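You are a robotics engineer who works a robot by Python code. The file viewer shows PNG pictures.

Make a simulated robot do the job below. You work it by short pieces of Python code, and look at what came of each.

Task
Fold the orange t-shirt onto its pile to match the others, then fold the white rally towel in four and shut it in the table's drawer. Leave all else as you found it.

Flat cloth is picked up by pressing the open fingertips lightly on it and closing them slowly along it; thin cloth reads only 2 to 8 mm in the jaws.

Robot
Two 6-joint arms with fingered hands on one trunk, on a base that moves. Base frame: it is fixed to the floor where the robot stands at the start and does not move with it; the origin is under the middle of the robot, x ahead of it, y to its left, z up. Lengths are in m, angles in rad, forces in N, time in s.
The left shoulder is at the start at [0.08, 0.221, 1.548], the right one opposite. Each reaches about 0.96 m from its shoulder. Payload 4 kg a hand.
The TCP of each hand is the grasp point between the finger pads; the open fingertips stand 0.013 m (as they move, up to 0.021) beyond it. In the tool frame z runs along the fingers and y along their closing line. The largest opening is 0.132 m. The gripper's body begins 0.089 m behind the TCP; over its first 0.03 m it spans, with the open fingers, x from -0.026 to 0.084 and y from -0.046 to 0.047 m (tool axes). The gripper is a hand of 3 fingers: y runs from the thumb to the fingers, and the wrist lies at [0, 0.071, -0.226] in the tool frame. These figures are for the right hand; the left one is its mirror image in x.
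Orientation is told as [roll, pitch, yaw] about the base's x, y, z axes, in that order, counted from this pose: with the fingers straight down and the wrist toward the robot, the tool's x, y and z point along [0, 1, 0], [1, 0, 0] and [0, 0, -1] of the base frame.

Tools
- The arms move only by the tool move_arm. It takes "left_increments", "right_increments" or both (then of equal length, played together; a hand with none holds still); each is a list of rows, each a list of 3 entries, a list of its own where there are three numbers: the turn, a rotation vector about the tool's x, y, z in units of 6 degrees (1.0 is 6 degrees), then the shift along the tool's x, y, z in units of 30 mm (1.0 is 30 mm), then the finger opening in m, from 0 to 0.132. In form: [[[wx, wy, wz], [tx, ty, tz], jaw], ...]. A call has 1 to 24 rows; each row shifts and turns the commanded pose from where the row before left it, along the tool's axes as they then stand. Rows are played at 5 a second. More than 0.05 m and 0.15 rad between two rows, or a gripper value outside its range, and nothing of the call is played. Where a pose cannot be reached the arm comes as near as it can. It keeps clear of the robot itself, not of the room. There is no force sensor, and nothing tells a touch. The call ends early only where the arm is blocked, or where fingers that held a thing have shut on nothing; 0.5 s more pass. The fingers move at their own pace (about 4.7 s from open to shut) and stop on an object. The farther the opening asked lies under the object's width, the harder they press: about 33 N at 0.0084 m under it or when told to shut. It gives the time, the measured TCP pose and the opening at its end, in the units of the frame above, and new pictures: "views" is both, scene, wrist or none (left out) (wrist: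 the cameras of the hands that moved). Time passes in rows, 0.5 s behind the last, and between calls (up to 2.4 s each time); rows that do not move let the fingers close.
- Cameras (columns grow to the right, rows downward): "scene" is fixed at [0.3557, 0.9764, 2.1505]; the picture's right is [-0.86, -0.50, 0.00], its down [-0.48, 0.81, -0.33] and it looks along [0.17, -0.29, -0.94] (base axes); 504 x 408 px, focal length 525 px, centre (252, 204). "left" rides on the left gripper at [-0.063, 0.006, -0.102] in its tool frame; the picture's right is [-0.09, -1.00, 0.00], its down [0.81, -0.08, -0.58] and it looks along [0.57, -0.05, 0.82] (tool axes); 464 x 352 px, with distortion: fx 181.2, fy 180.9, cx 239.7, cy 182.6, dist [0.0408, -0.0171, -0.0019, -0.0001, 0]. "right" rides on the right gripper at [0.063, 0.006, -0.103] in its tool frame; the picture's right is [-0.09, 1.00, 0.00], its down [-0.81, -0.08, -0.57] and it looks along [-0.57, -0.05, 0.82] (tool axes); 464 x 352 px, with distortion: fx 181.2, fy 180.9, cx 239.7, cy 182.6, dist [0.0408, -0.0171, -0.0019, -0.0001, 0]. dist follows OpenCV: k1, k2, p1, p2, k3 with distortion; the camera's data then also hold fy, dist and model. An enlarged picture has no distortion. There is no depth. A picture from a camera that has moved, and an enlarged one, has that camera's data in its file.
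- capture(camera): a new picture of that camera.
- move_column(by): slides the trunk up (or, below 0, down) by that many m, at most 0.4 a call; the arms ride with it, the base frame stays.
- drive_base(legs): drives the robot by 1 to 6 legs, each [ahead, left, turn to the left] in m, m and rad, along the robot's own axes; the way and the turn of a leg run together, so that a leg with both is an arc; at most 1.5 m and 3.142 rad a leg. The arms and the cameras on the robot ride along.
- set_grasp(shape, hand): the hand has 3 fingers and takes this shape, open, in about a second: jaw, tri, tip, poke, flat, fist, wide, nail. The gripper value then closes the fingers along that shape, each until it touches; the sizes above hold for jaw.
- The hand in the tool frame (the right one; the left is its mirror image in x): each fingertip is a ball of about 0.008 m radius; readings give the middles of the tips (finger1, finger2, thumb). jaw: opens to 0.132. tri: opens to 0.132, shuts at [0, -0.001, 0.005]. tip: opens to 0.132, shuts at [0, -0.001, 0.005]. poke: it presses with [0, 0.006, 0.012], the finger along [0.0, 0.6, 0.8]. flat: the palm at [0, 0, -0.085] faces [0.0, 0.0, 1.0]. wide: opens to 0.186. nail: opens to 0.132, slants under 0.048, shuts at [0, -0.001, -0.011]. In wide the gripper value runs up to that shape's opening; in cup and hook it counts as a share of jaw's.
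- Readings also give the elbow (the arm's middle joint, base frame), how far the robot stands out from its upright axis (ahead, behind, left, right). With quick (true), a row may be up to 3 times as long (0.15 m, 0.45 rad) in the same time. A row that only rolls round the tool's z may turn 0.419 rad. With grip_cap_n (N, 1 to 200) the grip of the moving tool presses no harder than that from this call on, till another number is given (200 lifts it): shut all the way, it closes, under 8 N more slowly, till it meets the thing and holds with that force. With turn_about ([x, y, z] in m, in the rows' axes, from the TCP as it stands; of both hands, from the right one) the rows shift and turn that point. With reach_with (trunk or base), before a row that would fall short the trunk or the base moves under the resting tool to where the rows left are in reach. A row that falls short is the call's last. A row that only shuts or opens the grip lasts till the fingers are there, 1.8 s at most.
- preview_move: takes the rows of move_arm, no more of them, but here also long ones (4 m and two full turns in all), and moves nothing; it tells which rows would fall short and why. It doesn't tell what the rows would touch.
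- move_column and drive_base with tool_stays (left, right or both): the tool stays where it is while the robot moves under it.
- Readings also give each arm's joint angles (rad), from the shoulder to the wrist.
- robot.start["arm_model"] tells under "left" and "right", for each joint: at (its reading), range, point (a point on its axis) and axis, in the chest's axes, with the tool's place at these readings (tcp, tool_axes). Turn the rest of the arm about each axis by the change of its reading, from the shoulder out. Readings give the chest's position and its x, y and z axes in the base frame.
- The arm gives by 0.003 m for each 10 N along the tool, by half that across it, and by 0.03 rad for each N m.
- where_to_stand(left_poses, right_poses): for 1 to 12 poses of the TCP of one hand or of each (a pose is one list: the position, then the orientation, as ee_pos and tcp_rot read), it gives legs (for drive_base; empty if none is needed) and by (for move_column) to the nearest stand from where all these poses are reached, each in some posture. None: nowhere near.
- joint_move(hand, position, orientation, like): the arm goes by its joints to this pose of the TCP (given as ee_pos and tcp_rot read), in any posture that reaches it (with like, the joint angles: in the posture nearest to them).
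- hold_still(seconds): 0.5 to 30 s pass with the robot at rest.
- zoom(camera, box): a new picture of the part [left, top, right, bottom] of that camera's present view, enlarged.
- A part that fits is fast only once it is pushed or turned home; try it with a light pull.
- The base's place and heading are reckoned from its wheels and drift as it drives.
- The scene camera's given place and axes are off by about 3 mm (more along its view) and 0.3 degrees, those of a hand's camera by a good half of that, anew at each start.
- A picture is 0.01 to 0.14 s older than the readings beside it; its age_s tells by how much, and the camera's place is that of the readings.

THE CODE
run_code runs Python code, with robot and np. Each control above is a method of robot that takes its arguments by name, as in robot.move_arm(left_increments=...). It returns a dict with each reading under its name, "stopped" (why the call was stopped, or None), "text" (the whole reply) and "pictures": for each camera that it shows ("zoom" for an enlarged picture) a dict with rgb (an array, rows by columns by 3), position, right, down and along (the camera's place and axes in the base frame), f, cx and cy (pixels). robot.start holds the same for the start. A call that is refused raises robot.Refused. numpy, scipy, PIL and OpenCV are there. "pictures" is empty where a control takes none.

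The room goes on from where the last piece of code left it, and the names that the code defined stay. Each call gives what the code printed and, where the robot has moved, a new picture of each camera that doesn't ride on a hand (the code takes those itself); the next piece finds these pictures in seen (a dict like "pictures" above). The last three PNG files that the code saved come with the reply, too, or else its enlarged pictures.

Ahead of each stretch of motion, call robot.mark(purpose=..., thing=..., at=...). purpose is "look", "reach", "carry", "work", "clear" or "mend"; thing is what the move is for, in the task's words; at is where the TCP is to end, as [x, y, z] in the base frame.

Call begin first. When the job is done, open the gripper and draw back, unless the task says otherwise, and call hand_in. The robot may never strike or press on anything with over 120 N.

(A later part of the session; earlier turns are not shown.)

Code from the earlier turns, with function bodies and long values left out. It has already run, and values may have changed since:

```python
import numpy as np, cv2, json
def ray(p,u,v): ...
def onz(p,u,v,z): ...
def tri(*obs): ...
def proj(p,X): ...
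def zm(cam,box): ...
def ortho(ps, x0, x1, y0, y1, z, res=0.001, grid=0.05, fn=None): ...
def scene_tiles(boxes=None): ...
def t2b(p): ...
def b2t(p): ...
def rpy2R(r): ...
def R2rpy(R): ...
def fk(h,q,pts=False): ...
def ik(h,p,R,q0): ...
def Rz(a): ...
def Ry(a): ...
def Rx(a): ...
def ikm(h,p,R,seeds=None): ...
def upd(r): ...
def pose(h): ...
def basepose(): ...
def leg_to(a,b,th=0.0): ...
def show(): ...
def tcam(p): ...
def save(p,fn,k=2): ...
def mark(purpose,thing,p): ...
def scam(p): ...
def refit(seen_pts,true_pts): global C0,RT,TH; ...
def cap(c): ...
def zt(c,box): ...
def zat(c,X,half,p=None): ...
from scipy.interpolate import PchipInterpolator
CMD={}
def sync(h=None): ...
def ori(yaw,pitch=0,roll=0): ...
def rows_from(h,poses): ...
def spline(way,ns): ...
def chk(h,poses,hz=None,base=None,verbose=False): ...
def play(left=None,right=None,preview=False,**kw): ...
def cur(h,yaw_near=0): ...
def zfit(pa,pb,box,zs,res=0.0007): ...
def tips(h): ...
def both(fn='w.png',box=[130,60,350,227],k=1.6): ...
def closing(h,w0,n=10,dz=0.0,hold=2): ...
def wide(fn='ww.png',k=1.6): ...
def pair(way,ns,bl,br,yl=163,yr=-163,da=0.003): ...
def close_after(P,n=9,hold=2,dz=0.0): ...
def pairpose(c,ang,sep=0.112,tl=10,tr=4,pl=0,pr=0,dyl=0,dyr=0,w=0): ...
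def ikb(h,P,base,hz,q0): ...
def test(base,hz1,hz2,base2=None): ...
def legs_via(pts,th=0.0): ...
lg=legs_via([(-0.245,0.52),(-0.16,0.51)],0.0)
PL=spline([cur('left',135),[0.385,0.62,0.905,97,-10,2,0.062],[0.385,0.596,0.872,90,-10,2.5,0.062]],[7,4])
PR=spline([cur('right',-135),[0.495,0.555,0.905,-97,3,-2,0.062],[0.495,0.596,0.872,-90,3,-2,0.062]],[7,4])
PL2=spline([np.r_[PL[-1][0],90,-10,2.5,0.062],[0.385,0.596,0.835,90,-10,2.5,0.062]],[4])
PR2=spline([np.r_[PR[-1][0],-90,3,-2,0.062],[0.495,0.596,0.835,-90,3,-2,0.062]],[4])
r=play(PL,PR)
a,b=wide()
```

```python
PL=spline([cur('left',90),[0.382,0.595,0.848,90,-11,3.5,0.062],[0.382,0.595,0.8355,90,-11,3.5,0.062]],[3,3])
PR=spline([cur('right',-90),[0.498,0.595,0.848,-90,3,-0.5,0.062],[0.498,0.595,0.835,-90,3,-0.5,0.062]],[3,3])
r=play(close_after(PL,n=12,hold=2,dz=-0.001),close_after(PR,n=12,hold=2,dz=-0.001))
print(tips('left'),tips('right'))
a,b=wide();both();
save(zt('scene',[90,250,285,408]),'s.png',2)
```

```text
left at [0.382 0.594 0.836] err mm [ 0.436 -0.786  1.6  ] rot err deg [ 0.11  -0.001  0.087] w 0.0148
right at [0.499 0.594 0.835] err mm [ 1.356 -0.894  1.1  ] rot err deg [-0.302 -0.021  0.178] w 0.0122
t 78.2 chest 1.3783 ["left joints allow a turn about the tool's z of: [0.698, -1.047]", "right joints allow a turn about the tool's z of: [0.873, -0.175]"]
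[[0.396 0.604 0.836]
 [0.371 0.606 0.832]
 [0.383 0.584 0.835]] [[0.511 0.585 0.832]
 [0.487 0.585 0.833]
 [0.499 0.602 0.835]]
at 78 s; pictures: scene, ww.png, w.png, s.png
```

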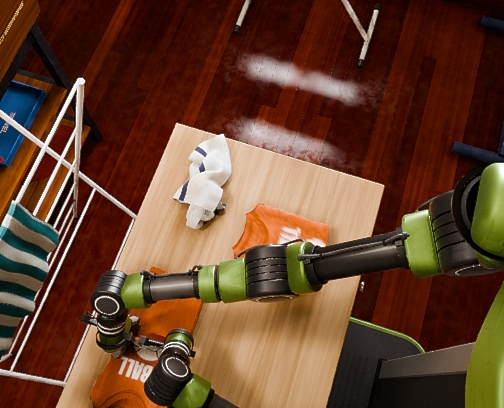

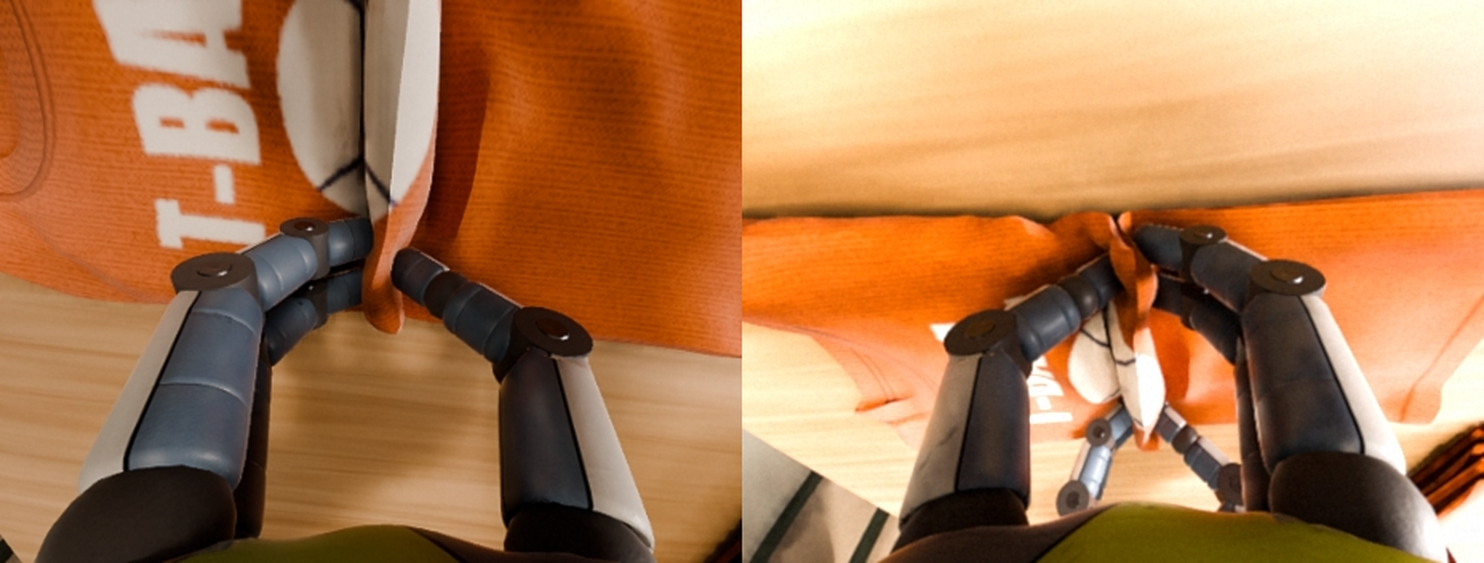

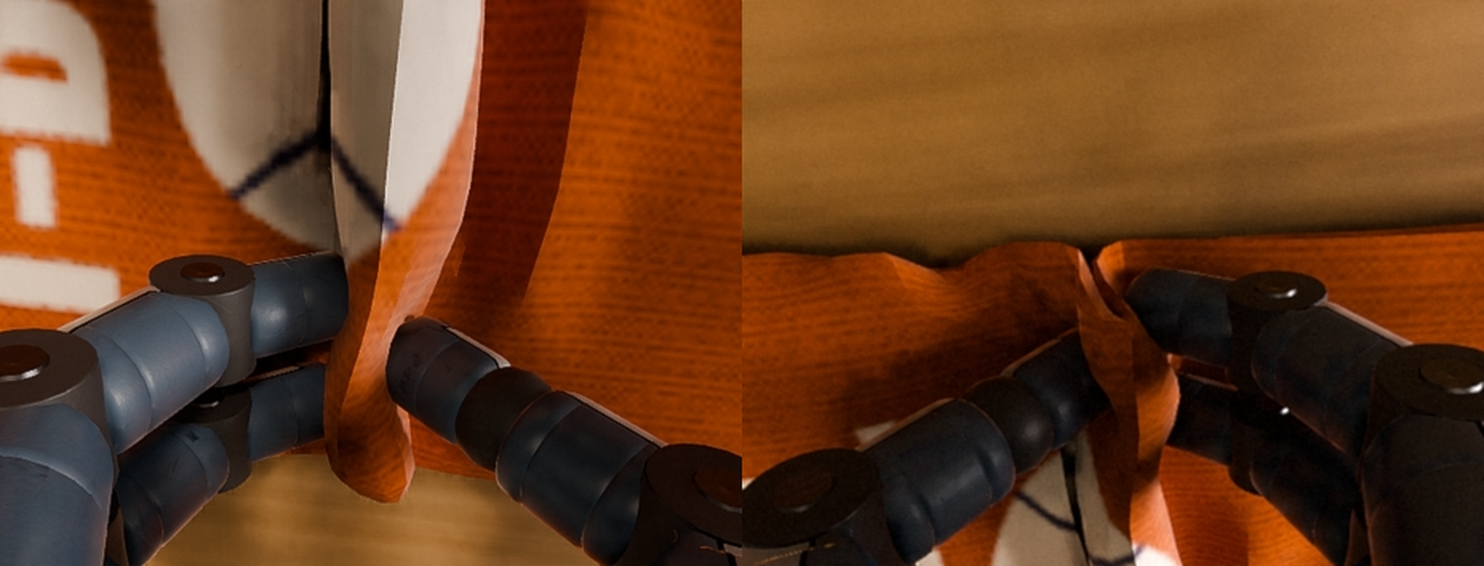

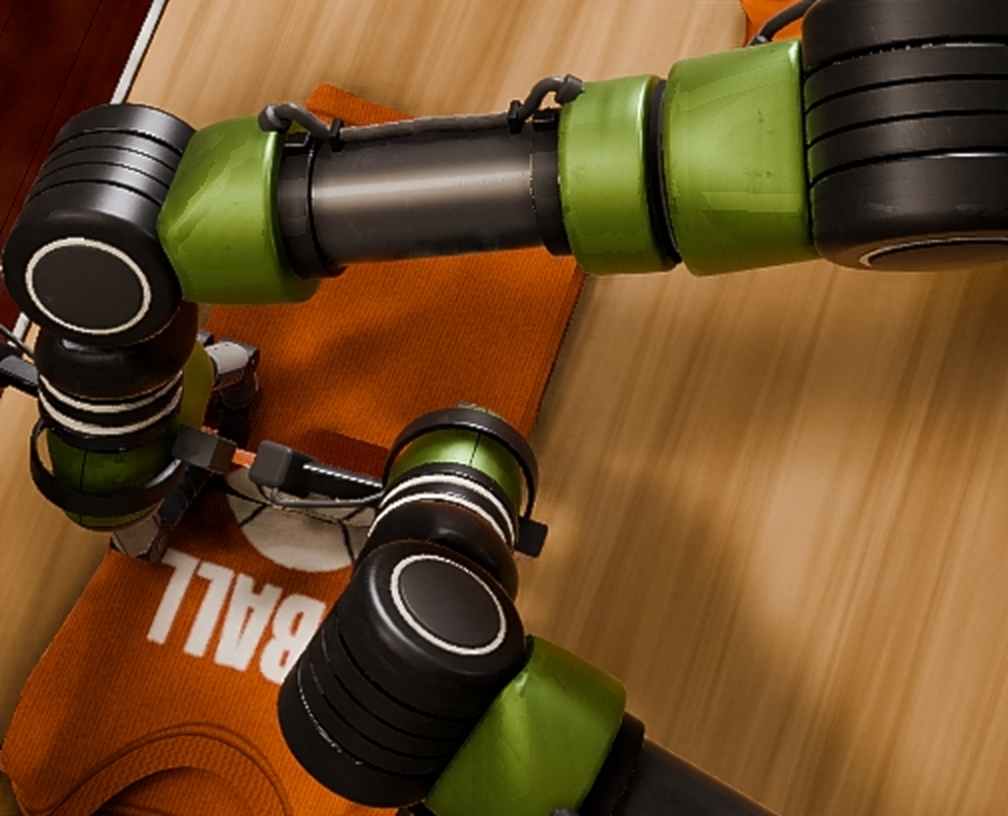

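```python
mark('carry','orange t-shirt',[0.498,0.595,1.03])
def column(by):
    r=upd(robot.move_column(by=by))
    for h in CMD:CMD[h][0]=CMD[h][0]+np.array([0,0,by])
    show();return r
column(0.13)
a,b=wide()
save(zt('scene',[90,250,285,408]),'s.png',2)
both('w.png',[110,30,370,227]);
```

```text
left [0.383 0.595 0.964] [-11.001  -3.495  90.202] w 0.0146 q [-0.195  0.133  0.     1.691  0.59  -1.517  1.751]
right [0.498 0.594 0.962] [ -3.094  -0.802 -89.879] w 0.0116 q [-0.375  0.833  0.     0.572  0.689 -1.243  1.792]
base [-0.165  0.51   0.002] chest z 1.5084 t 80.4 stopped None
at 81 s; pictures: scene, ww.png, s.png, w.png
```

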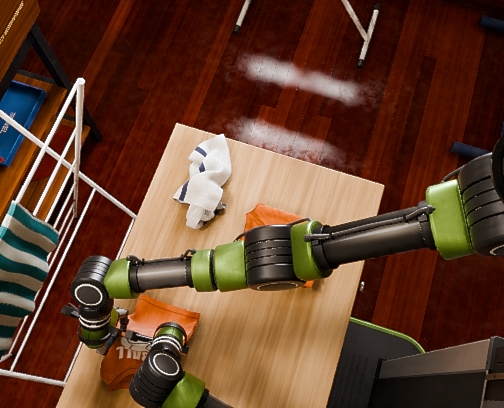

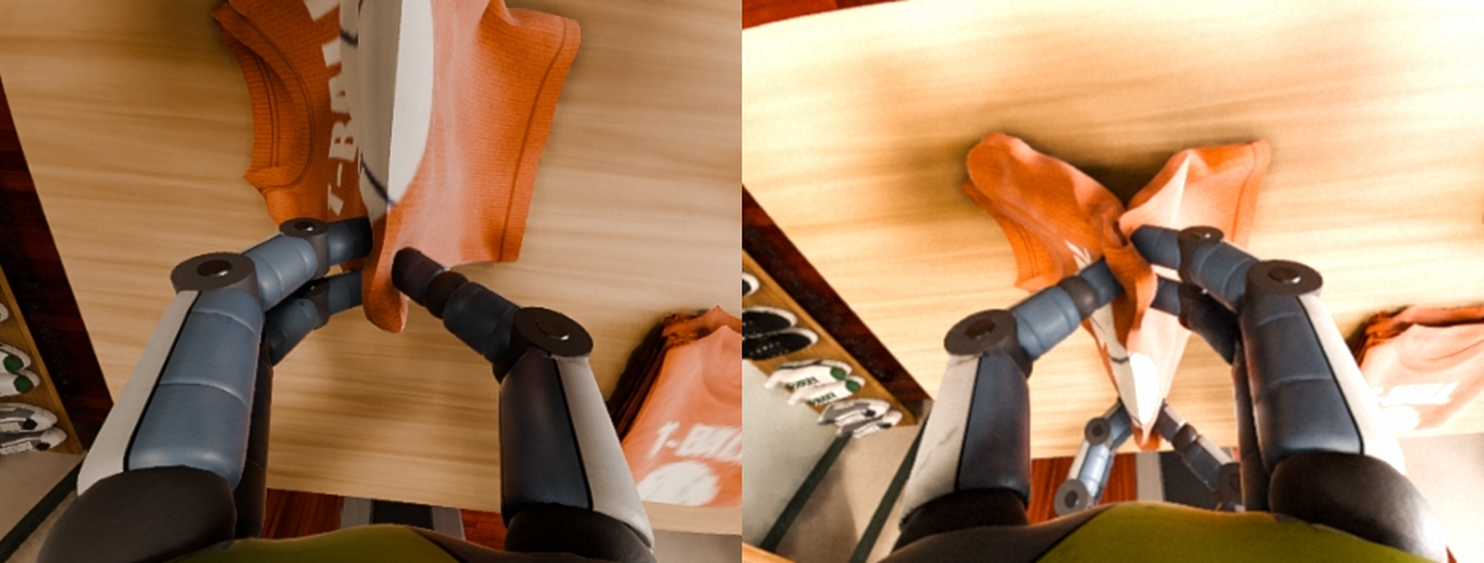

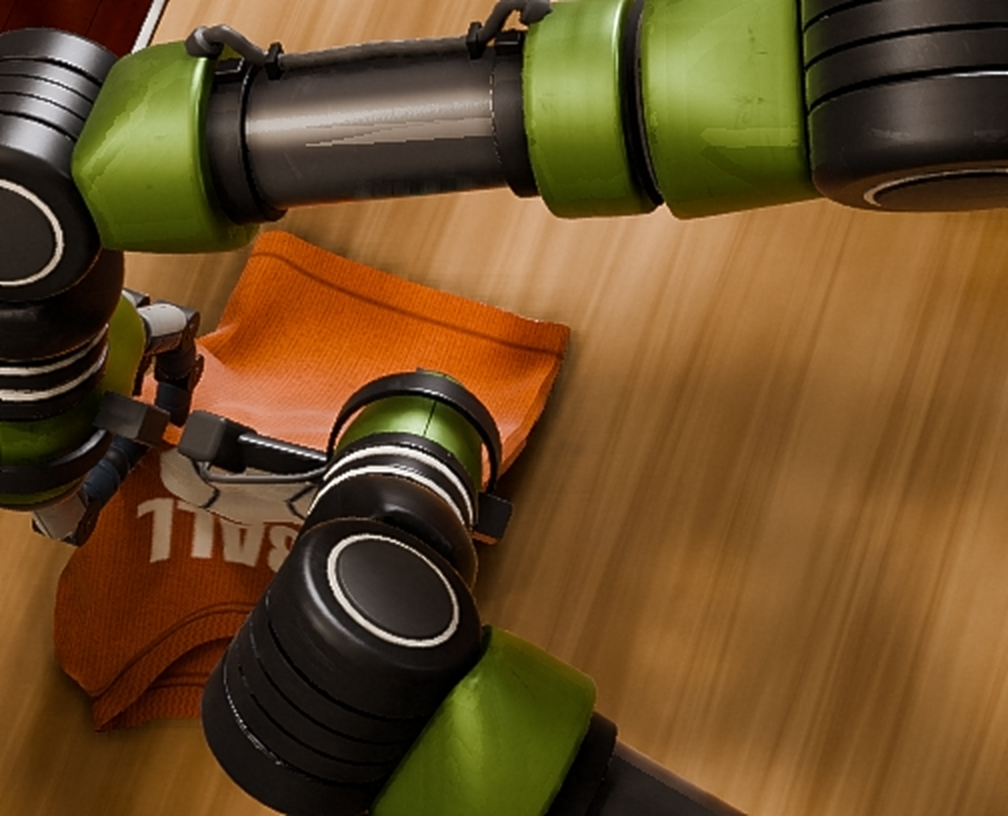

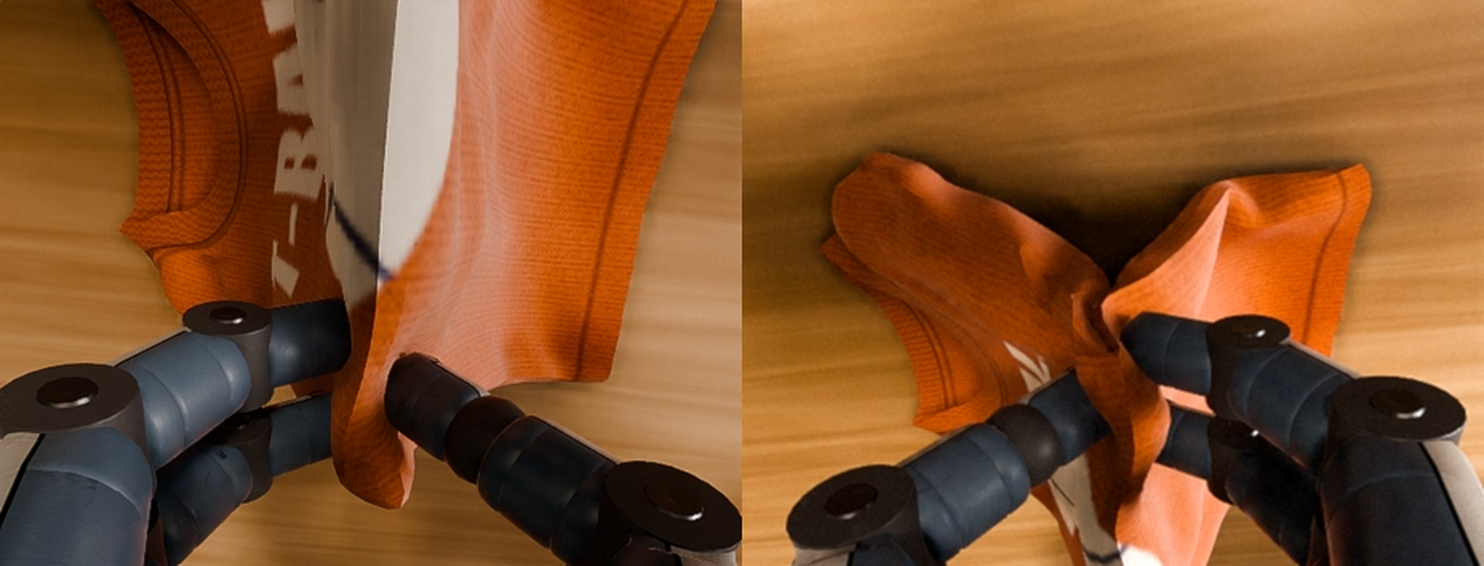

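```python
column(0.065)
def pairpath(way,ns):
    "rows: a,b,z,ang,sep,tl,tr,pl,pr,dyl,dyr,w"
    way=np.array(way,float);t=np.r_[0,np.cumsum(ns)];f=PchipInterpolator(t,way,axis=0);L=[];R=[]
    for v in f(np.arange(1,t[-1]+1)):
        l,r_=pairpose(v[:3],v[3],v[4],v[5],v[6],v[7],v[8],v[9],v[10],v[11]);L.append(l);R.append(r_)
    return L,R
z0=(CMD['left'][0][2]+CMD['right'][0][2])/2;print(z0)
W0=[0.44,0.595,z0,0,0.116,11,3,3.5,-0.5,0,0,0]
W1=[0.435,0.585,1.07,-4,0.116,12,3,6,0,0,0,0]
W2=[0.39,0.45,1.082,-50,0.117,14,3,18,3,3,6,0]
W3=[0.345,0.255,1.082,-90,0.118,14,4,27,6,8,12,0]
W4=[0.24,0.255,0.98,-90,0.118,14,4,24,8,8,12,0]
W5=[0.138,0.255,0.888,-90,0.118,14,4,22,10,8,12,0]
PL,PR=pairpath([W0,W1,W2,W3,W4,W5],[3,5,7,4,4])
x=chk('left',PL);y=chk('right',PR,verbose=False)
print(np.round([v[1] for v in x],2))
play(PL,PR,preview=True);
a,b=wide()
save(zt('scene',[70,250,265,408]),'s.png',2)
```

```text
left [0.383 0.595 1.028] [-11.001  -3.495  90.202] w 0.0146 q [-0.195  0.131  0.     1.693  0.59  -1.517  1.751]
right [0.499 0.594 1.027] [ -3.094  -0.802 -89.879] w 0.0116 q [-0.377  0.834  0.     0.569  0.691 -1.241  1.791]
base [-0.165  0.51   0.002] chest z 1.5735 t 82.0 stopped None
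1.02925
left max err 0.0000 min margin 0.11 last q [-1.048  0.105  0.     1.312  0.437 -1.357  0.956]
right max err 0.0000 min margin 0.37 last q [ 0.838 -0.51   0.     1.8    0.929 -1.016  1.699]
[0.45 0.4  0.37 0.33 0.26 0.2  0.15 0.12 0.11 0.12 0.13 0.14 0.16 0.18 0.18 0.19 0.24 0.31 0.38 0.45 0.51 0.58 0.65]
right hand would fall short: row 22, 23 (row 22: the arm would meet the robot's body; short by 0.031 m and 0.0 rad; no clear posture reaches the last pose from here; it does with the base 0.1 m ahead and 0.0 to the left; it does with the tool turned by [0.105, -0.244, 0.0] rad about the base axes; with reach_with the robot looks for a place from which the rows are in reach)
left fingertips at the last pose, as now bent (base frame): [[0.4, 0.68, 0.89], [0.395, 0.702, 0.884], [0.379, 0.684, 0.882]]
right fingertips at the last pose, as now bent (base frame): [[0.412, 0.559, 0.883], [0.401, 0.58, 0.883], [0.421, 0.576, 0.889]]
at 83 s; pictures: scene, ww.png, s.png
```

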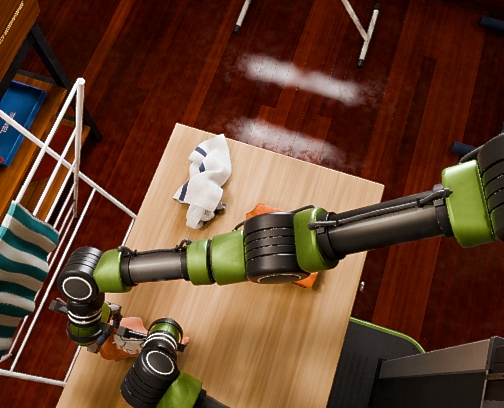

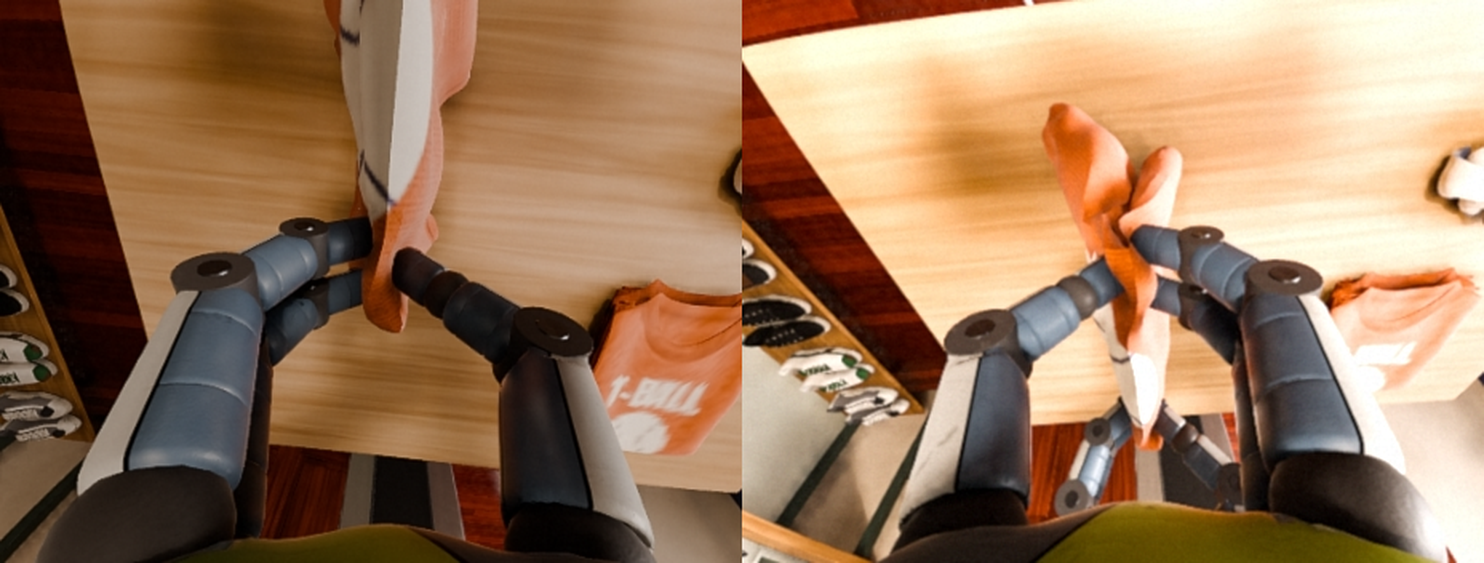

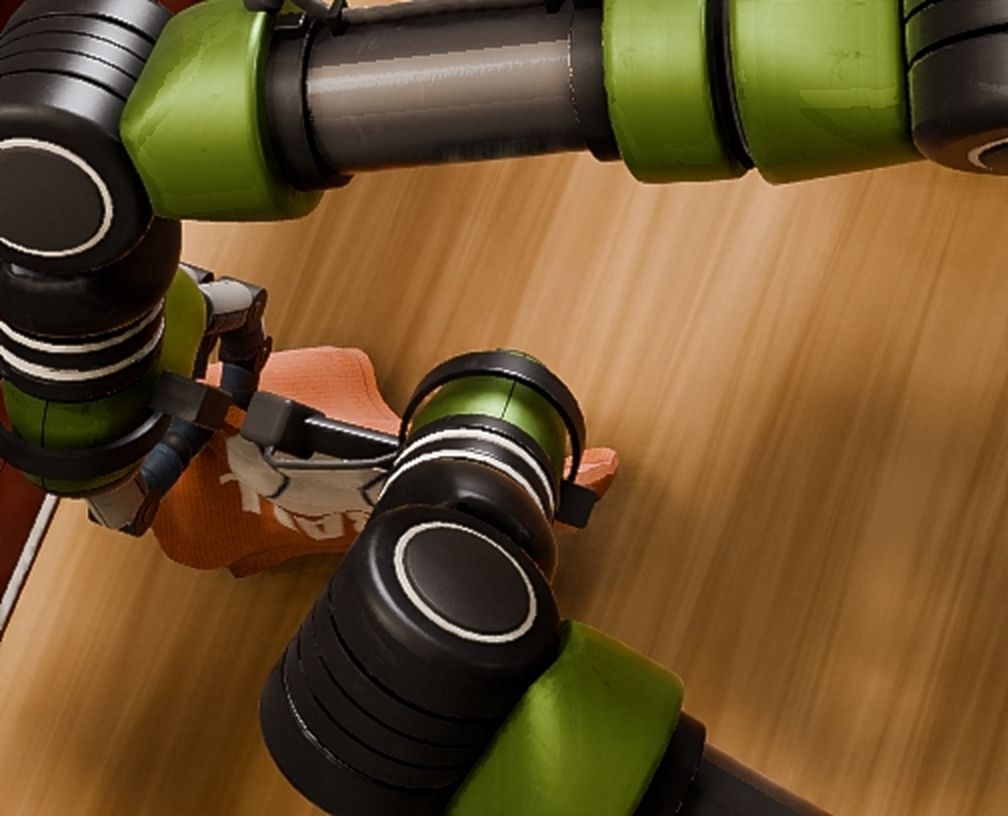

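```python
sz=zt('scene',[70,250,265,408])
for z in (0.83,0.86):
    print('R far collar',onz(b,(1060-742)/1.6,105/1.6,z),'R far hem',onz(b,(1170-742)/1.6,148/1.6,z))
    print('S near hem',onz(sz,618/2,455/2,z),'S hem',onz(sz,365/2,350/2,z),'S collar',onz(sz,235/2,575/2,z),onz(sz,165/2,555/2,z))
    print('L near hem',onz(a,437/1.6,232/1.6,z))
x=zt('right',[160,50,310,164]);y=zt('left',[190,0,340,114]);save(np.hstack([x['rgb'],y['rgb']]),'w.png',1.6)
x=zt('right',[180,170,320,276]);y=zt('left',[190,100,320,199]);save(np.hstack([x['rgb'],y['rgb']]),'w2.png',1.6)
```

```text
R far collar [0.542 0.643 0.83 ] R far hem [0.5   0.549 0.83 ]
S near hem [0.361 0.545 0.83 ] S hem [0.493 0.538 0.83 ] S collar [0.511 0.653 0.83 ] [0.546 0.655 0.83 ]
L near hem [0.363 0.544 0.83 ]
R far collar [0.545 0.638 0.86 ] R far hem [0.507 0.553 0.86 ]
S near hem [0.357 0.547 0.86 ] S hem [0.486 0.539 0.86 ] S collar [0.504 0.652 0.86 ] [0.538 0.654 0.86 ]
L near hem [0.369 0.549 0.86 ]
at 84 s; pictures: w.png, w2.png
```

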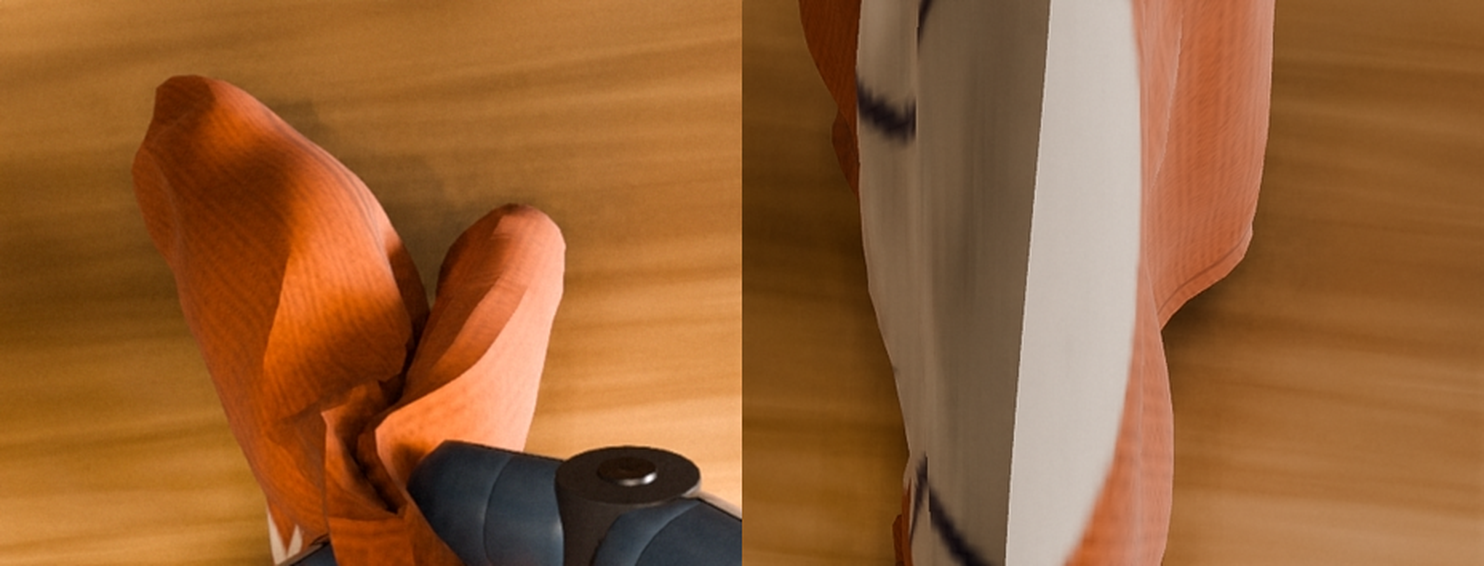

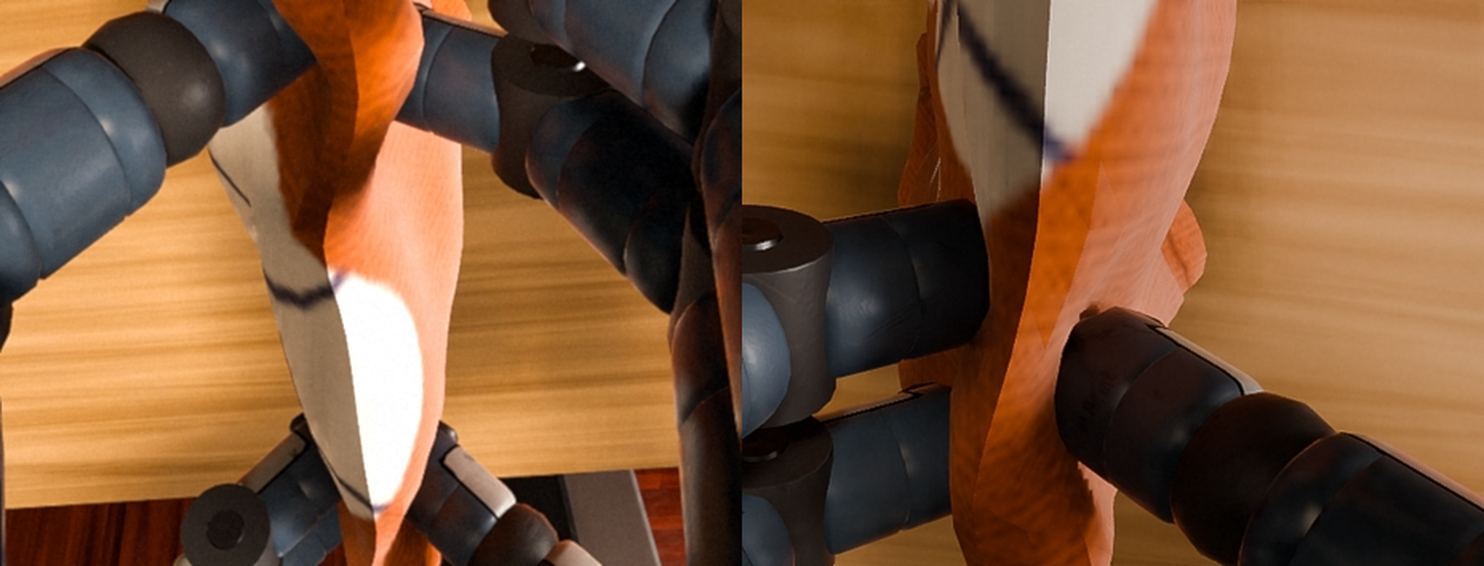

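```python
mark('carry','orange t-shirt',[0.385,0.196,1.085])
W1=[0.44,0.588,1.065,-3,0.116,12,3,5,0,0,0,0]
W2=[0.455,0.47,1.085,-48,0.117,14,3,15,3,3,6,0]
W3=[0.48,0.315,1.085,-90,0.118,14,4,25,6,8,12,0]
PL,PR=pairpath([W0,W1,W2,W3],[3,7,9])
x=chk('left',PL);y=chk('right',PR)
pv=play(PL,PR,preview=True)
if 'every row is in reach' in pv['text']:
    r=play(PL,PR)
    lg=leg_to(-0.262,0.45,0.0);print(lg)
    r=upd(robot.drive_base(legs=[lg]));show()
    sync()
    for h in CMD:CMD[h][2]=0
    a,b=wide()
    save(zt('scene',[130,140,340,310]),'s.png',2)
```

```text
left max err 0.0000 min margin 0.11 last q [-0.506  0.687  0.     1.003  0.388 -1.789  0.553]
right max err 0.0000 min margin 0.21 last q [ 0.141  0.277  0.     1.63   0.313 -1.151  2.795]
every row is in reach
left fingertips at the last pose, as now bent (base frame): [[0.719, 0.815, 1.089], [0.714, 0.838, 1.083], [0.698, 0.82, 1.08]]
right fingertips at the last pose, as now bent (base frame): [[0.731, 0.695, 1.08], [0.72, 0.716, 1.081], [0.74, 0.712, 1.086]]
left at [0.481 0.373 1.084] err mm [ 1.197 -0.829 -1.   ] rot err deg [ 0.129 -0.129  0.004] w 0.0132
right at [0.48  0.255 1.085] err mm [ 0.48  -1.044 -0.4  ] rot err deg [-0.14   0.259  0.021] w 0.0108
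t 89.2 chest 1.5735 ["left joints allow a turn about the tool's z of: [3.665, -2.269]", "right joints allow a turn about the tool's z of: [0.175, -1.571]"]
[-0.09733077411169927, -0.06015985293857136, -0.0023141313550749665]
left [0.387 0.312 1.083] [-17.303 -22.804   8.383] w 0.013 q [-0.508  0.675  0.     1.028  0.386 -1.798  0.562]
right [0.386 0.194 1.084] [  -2.578    6.303 -168.031] w 0.0108 q [ 0.141  0.271  0.     1.648  0.311 -1.162  2.796]
base [-0.259  0.446  0.006] chest z 1.5734 t 91.3 stopped None
at 92 s; pictures: scene, ww.png, s.png
```

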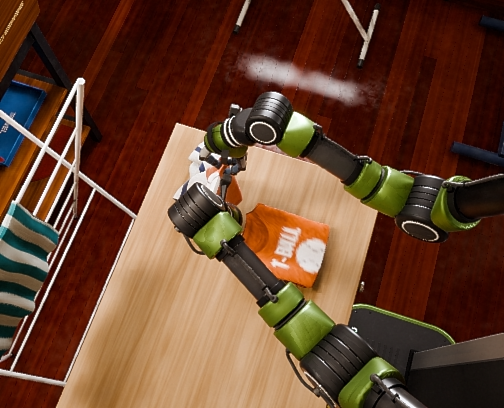

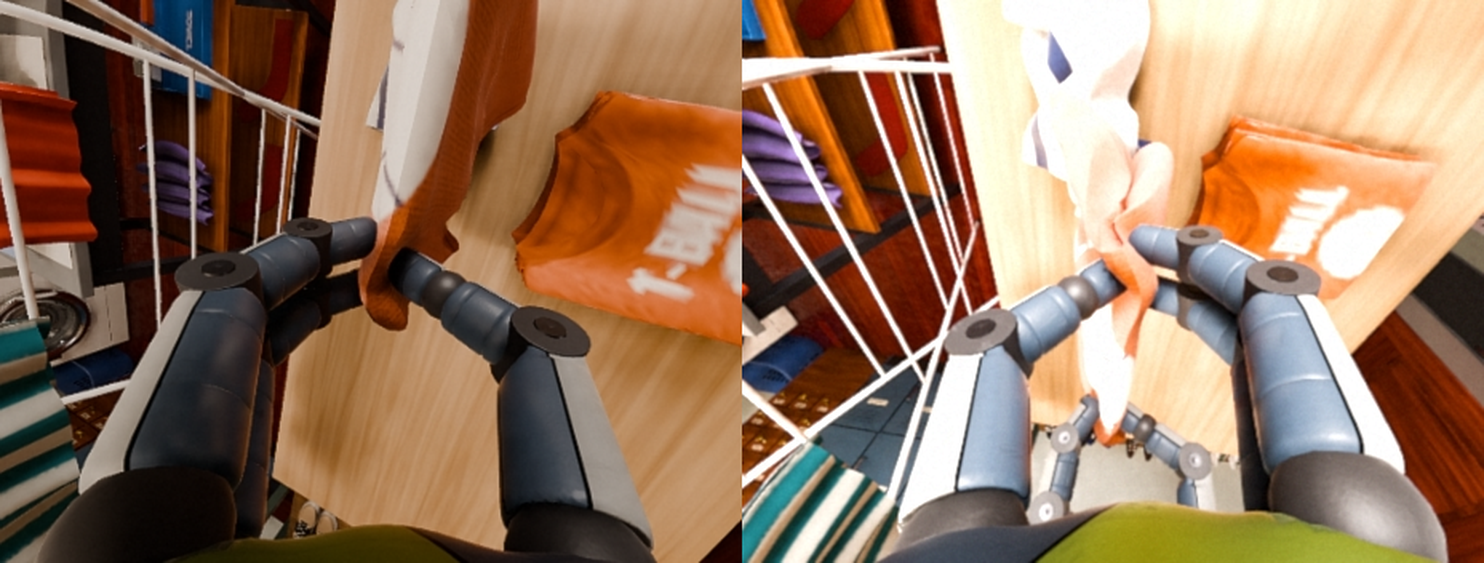

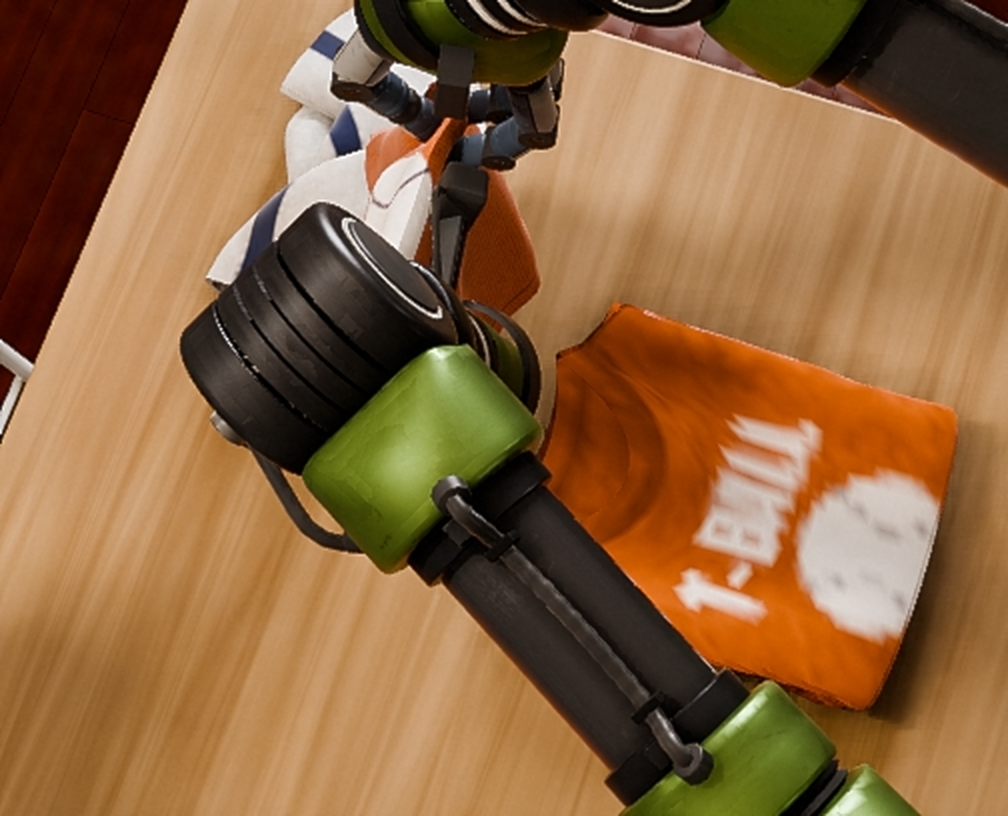

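```python
sz=zt('scene',[130,140,340,310])
print('hem corner',tri((sz,541/2,285/2),(a,527/1.6,100/1.6)),tri((sz,541/2,285/2),(b,(1170-742)/1.6,152/1.6)))
print('L near',onz(a,458/1.6,245/1.6,0.89))
print('pile in L',onz(a,603/1.6,92/1.6,0.853),onz(a,556/1.6,137/1.6,0.847),onz(a,513/1.6,236/1.6,0.845),onz(a,527/1.6,288/1.6,0.853))
print('pile in R',onz(b,(1235-742)/1.6,127/1.6,0.853),onz(b,(1436-742)/1.6,165/1.6,0.853))
zc=(CMD['left'][0]+CMD['right'][0])/2;print(zc)
W3=[zc[0],zc[1],zc[2],-90,0.118,14,4,25,6,8,12,0]
def wp(a_,z,pl=25,pr=8,b_=0.259,w=0):return [a_,b_,z,-90,0.118,14,4,pl,pr,8,12,w]
PL,PR=pairpath([W3,wp(0.362,1.045,25,10),wp(0.30,1.025,25,14),wp(0.235,0.985,25,18),wp(0.175,0.925,25,22),wp(0.14,0.89,25,22)],[4,4,5,5,4])
chk('left',PL);chk('right',PR)
pv=play(PL,PR,preview=True)
```

```text
hem corner (array([0.363, 0.151, 0.777]), [0.00733264945941614, 0.007332649459416202]) (array([0.355, 0.185, 0.887]), [0.010792908318703132, 0.01079290831870307])
L near [0.379 0.318 0.89 ]
pile in L [0.306 0.167 0.853] [0.328 0.204 0.847] [0.331 0.3   0.845] [0.299 0.348 0.853]
pile in R [0.307 0.167 0.853] [0.11  0.174 0.853]
[0.386 0.253 1.084]
left max err 0.0000 min margin 0.24 last q [-0.784  0.101  0.     1.321  0.398 -1.434  0.711]
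right max err 0.0000 min margin 0.22 last q [ 0.337 -0.458  0.     1.695  1.181 -0.522  1.721]
every row is in reach
left fingertips at the last pose, as now bent (base frame): [[0.399, 0.683, 0.895], [0.393, 0.705, 0.888], [0.378, 0.688, 0.886]]
right fingertips at the last pose, as now bent (base frame): [[0.412, 0.563, 0.885], [0.402, 0.585, 0.884], [0.418, 0.58, 0.893]]
at 94 s; pictures: scene, 185_zoom.png
```

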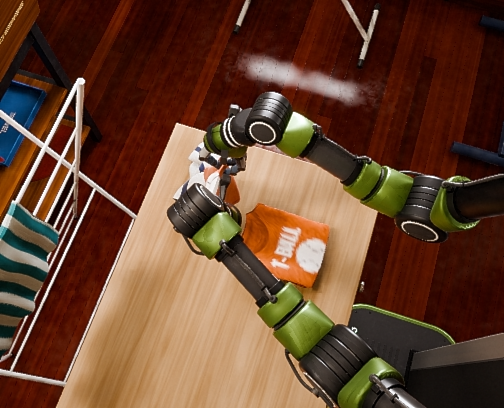

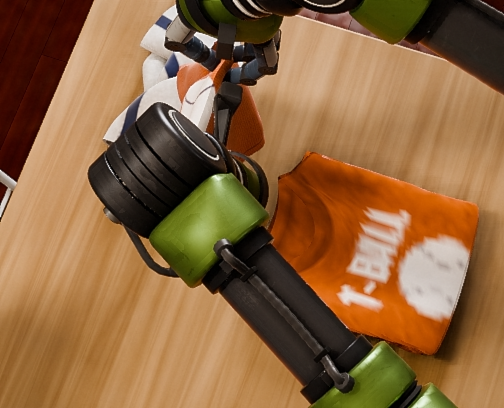

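```python
mark('carry','orange t-shirt',[0.14,0.20,0.89])
PL,PR=pairpath([W3,wp(0.356,1.041,25,10),wp(0.295,1.021,25,14),wp(0.235,0.982,25,18)],[4,4,5])
r=play(PL,PR)
a,b=wide()
save(zt('scene',[170,140,380,310]),'s.png',2)
```

```text
left at [0.233 0.317 0.983] err mm [-2.251 -0.763  0.8  ] rot err deg [ 0.129 -0.129 -0.111] w 0.013
right at [0.233 0.199 0.982] err mm [-1.612 -0.883  0.2  ] rot err deg [ 0.169  0.071 -0.254] w 0.0108
t 97.2 chest 1.5735 ["left joints allow a turn about the tool's z of: [3.84, -2.094]", "right joints allow a turn about the tool's z of: [0.175, -2.094]"]
at 97 s; pictures: scene, ww.png, s.png
```

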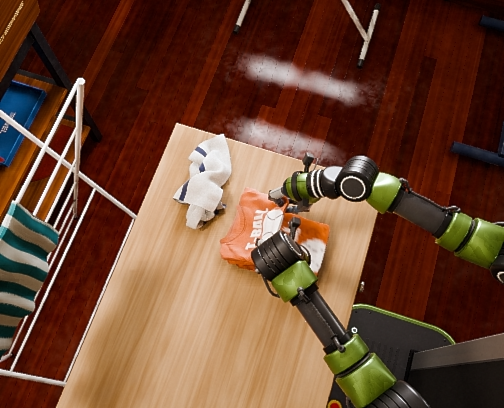

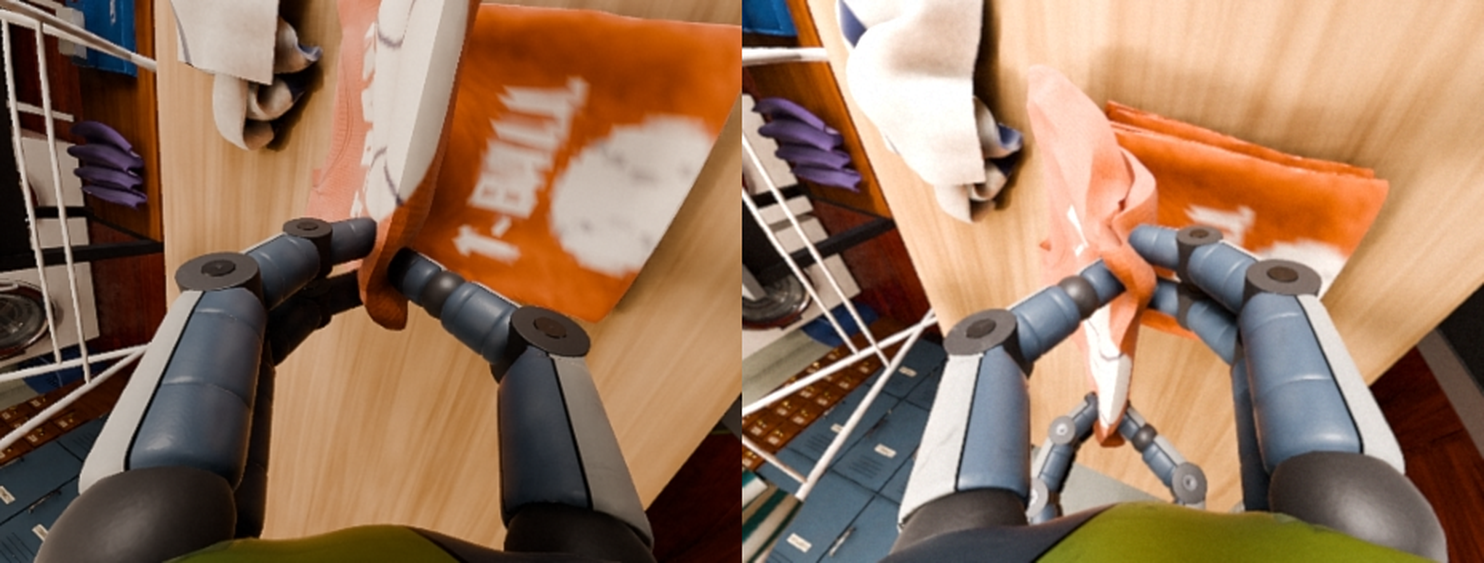

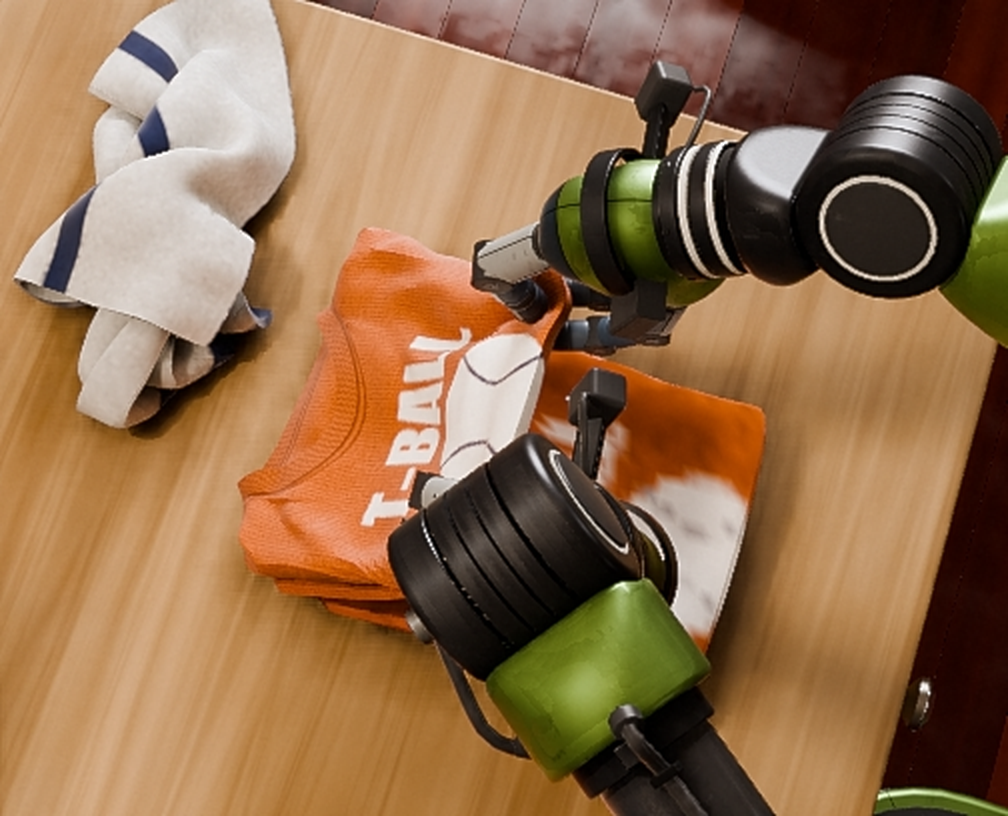

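```python
PL,PR=pairpath([wp(0.235,0.982,25,18),wp(0.177,0.927,25,22,b_=0.261),wp(0.142,0.892,25,22,b_=0.261)],[4,4])
r=play(PL,PR)
a,b=wide()
sz=zt('scene',[190,160,360,298]);save(sz,'s.png',2)
ortho([sz],0.05,0.42,0.08,0.42,0.875,fn='o1.png',res=0.0005,grid=0.02);
```

```text
left at [0.141 0.319 0.893] err mm [-1.485 -0.7    0.6  ] rot err deg [ 0.233 -0.113 -0.066] w 0.013
right at [0.14  0.202 0.893] err mm [-2.187 -0.405  0.6  ] rot err deg [ 0.214 -0.03   0.013] w 0.0108
t 99.5 chest 1.5735 ["left joints allow a turn about the tool's z of: [4.014, -1.745]", "right joints allow a turn about the tool's z of: [0.175, 0.0]"]
at 100 s; pictures: scene, ww.png, s.png, o1.png
```

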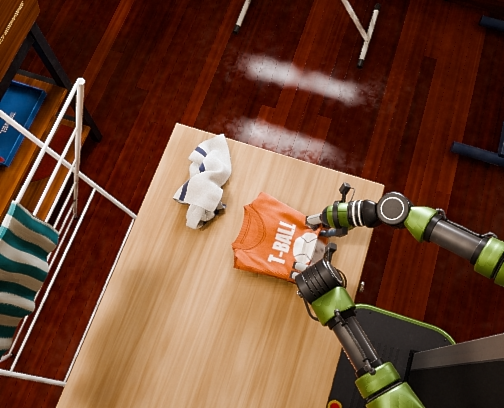

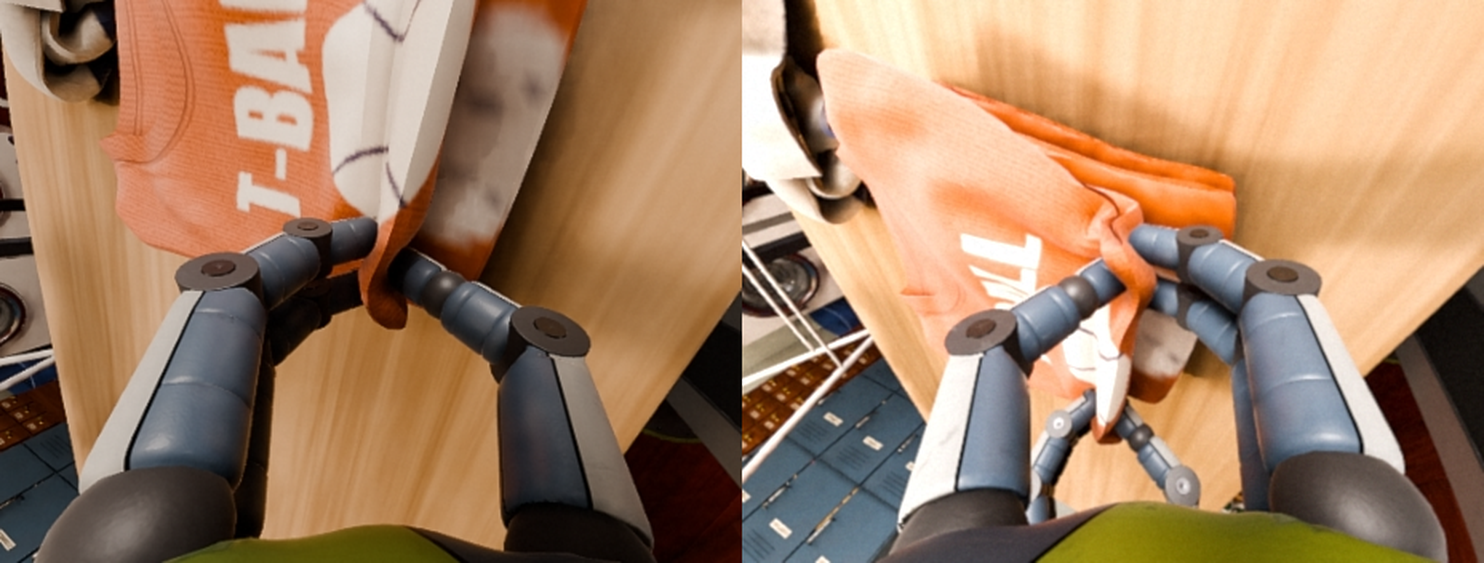

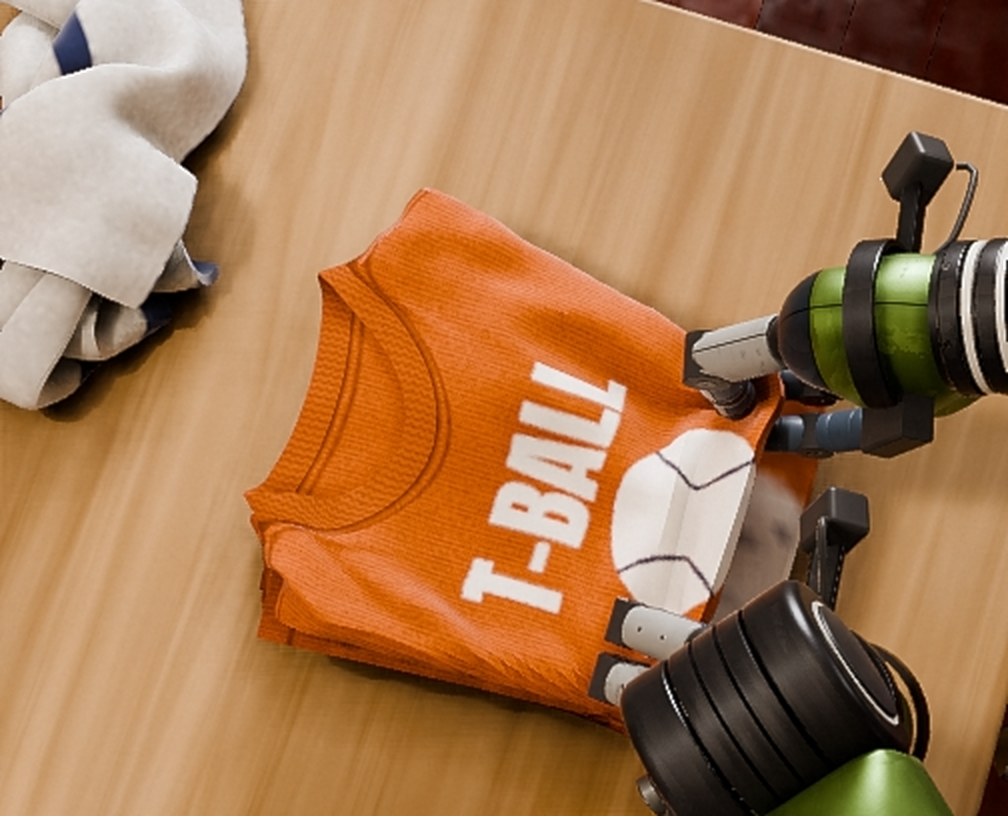

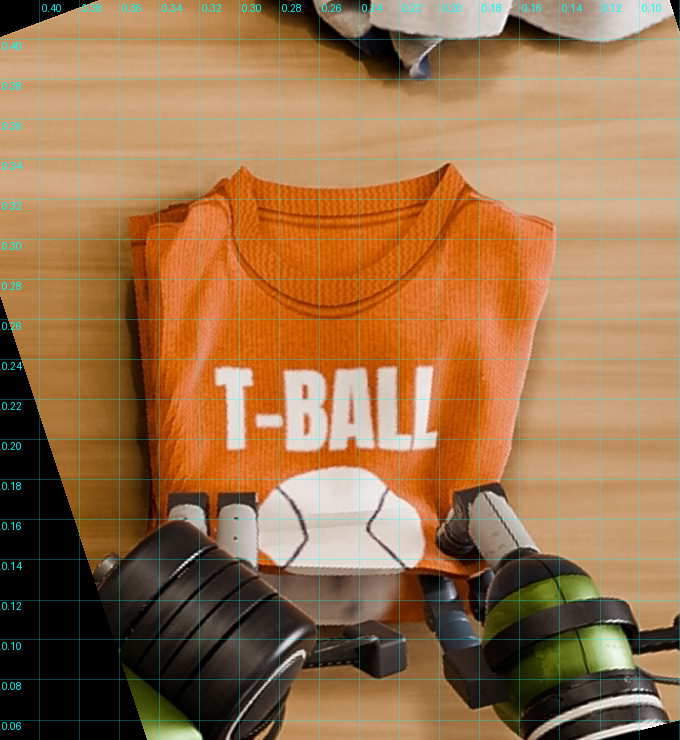

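```python
mark('clear','orange t-shirt',[0.11,0.19,0.96])
B_=0.261
PL,PR=pairpath([wp(0.142,0.892,25,22,B_),wp(0.134,0.885,27,24,B_,0.02),wp(0.122,0.889,27,24,B_,0.044),wp(0.112,0.92,25,20,B_,0.05),wp(0.125,0.965,25,14,B_,0.05)],[4,4,3,3])
chk('left',PL);chk('right',PR)
pv=play(PL,PR,preview=True)
if 'every row is in reach' in pv['text']:
    r=play(PL,PR)
    a,b=wide()
    sz=zt('scene',[190,160,360,298]);save(sz,'s.png',2)
    ortho([sz],0.05,0.42,0.08,0.42,0.875,fn='o1.png',res=0.0005,grid=0.02);
```

```text
left max err 0.0000 min margin 0.37 last q [-0.797  0.046  0.     1.603  0.399 -1.64   0.812]
right max err 0.0000 min margin 0.56 last q [ 0.296 -0.496  0.     2.001  0.651 -0.738  2.322]
right hand would fall short: row 6, 7, 8, 9, 10, 11 (row 6: the arm would meet the robot's body; short by 0.003 m and 0.0 rad; another posture of the arm reaches the last pose; with reach_with the robot looks for a place from which the rows are in reach)
left fingertips at the last pose, as now bent (base frame): [[0.383, 0.681, 0.97], [0.378, 0.704, 0.963], [0.363, 0.687, 0.961]]
right fingertips at the last pose, as now bent (base frame): [[0.396, 0.561, 0.96], [0.386, 0.583, 0.96], [0.403, 0.578, 0.967]]
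at 100 s; pictures: scene
```

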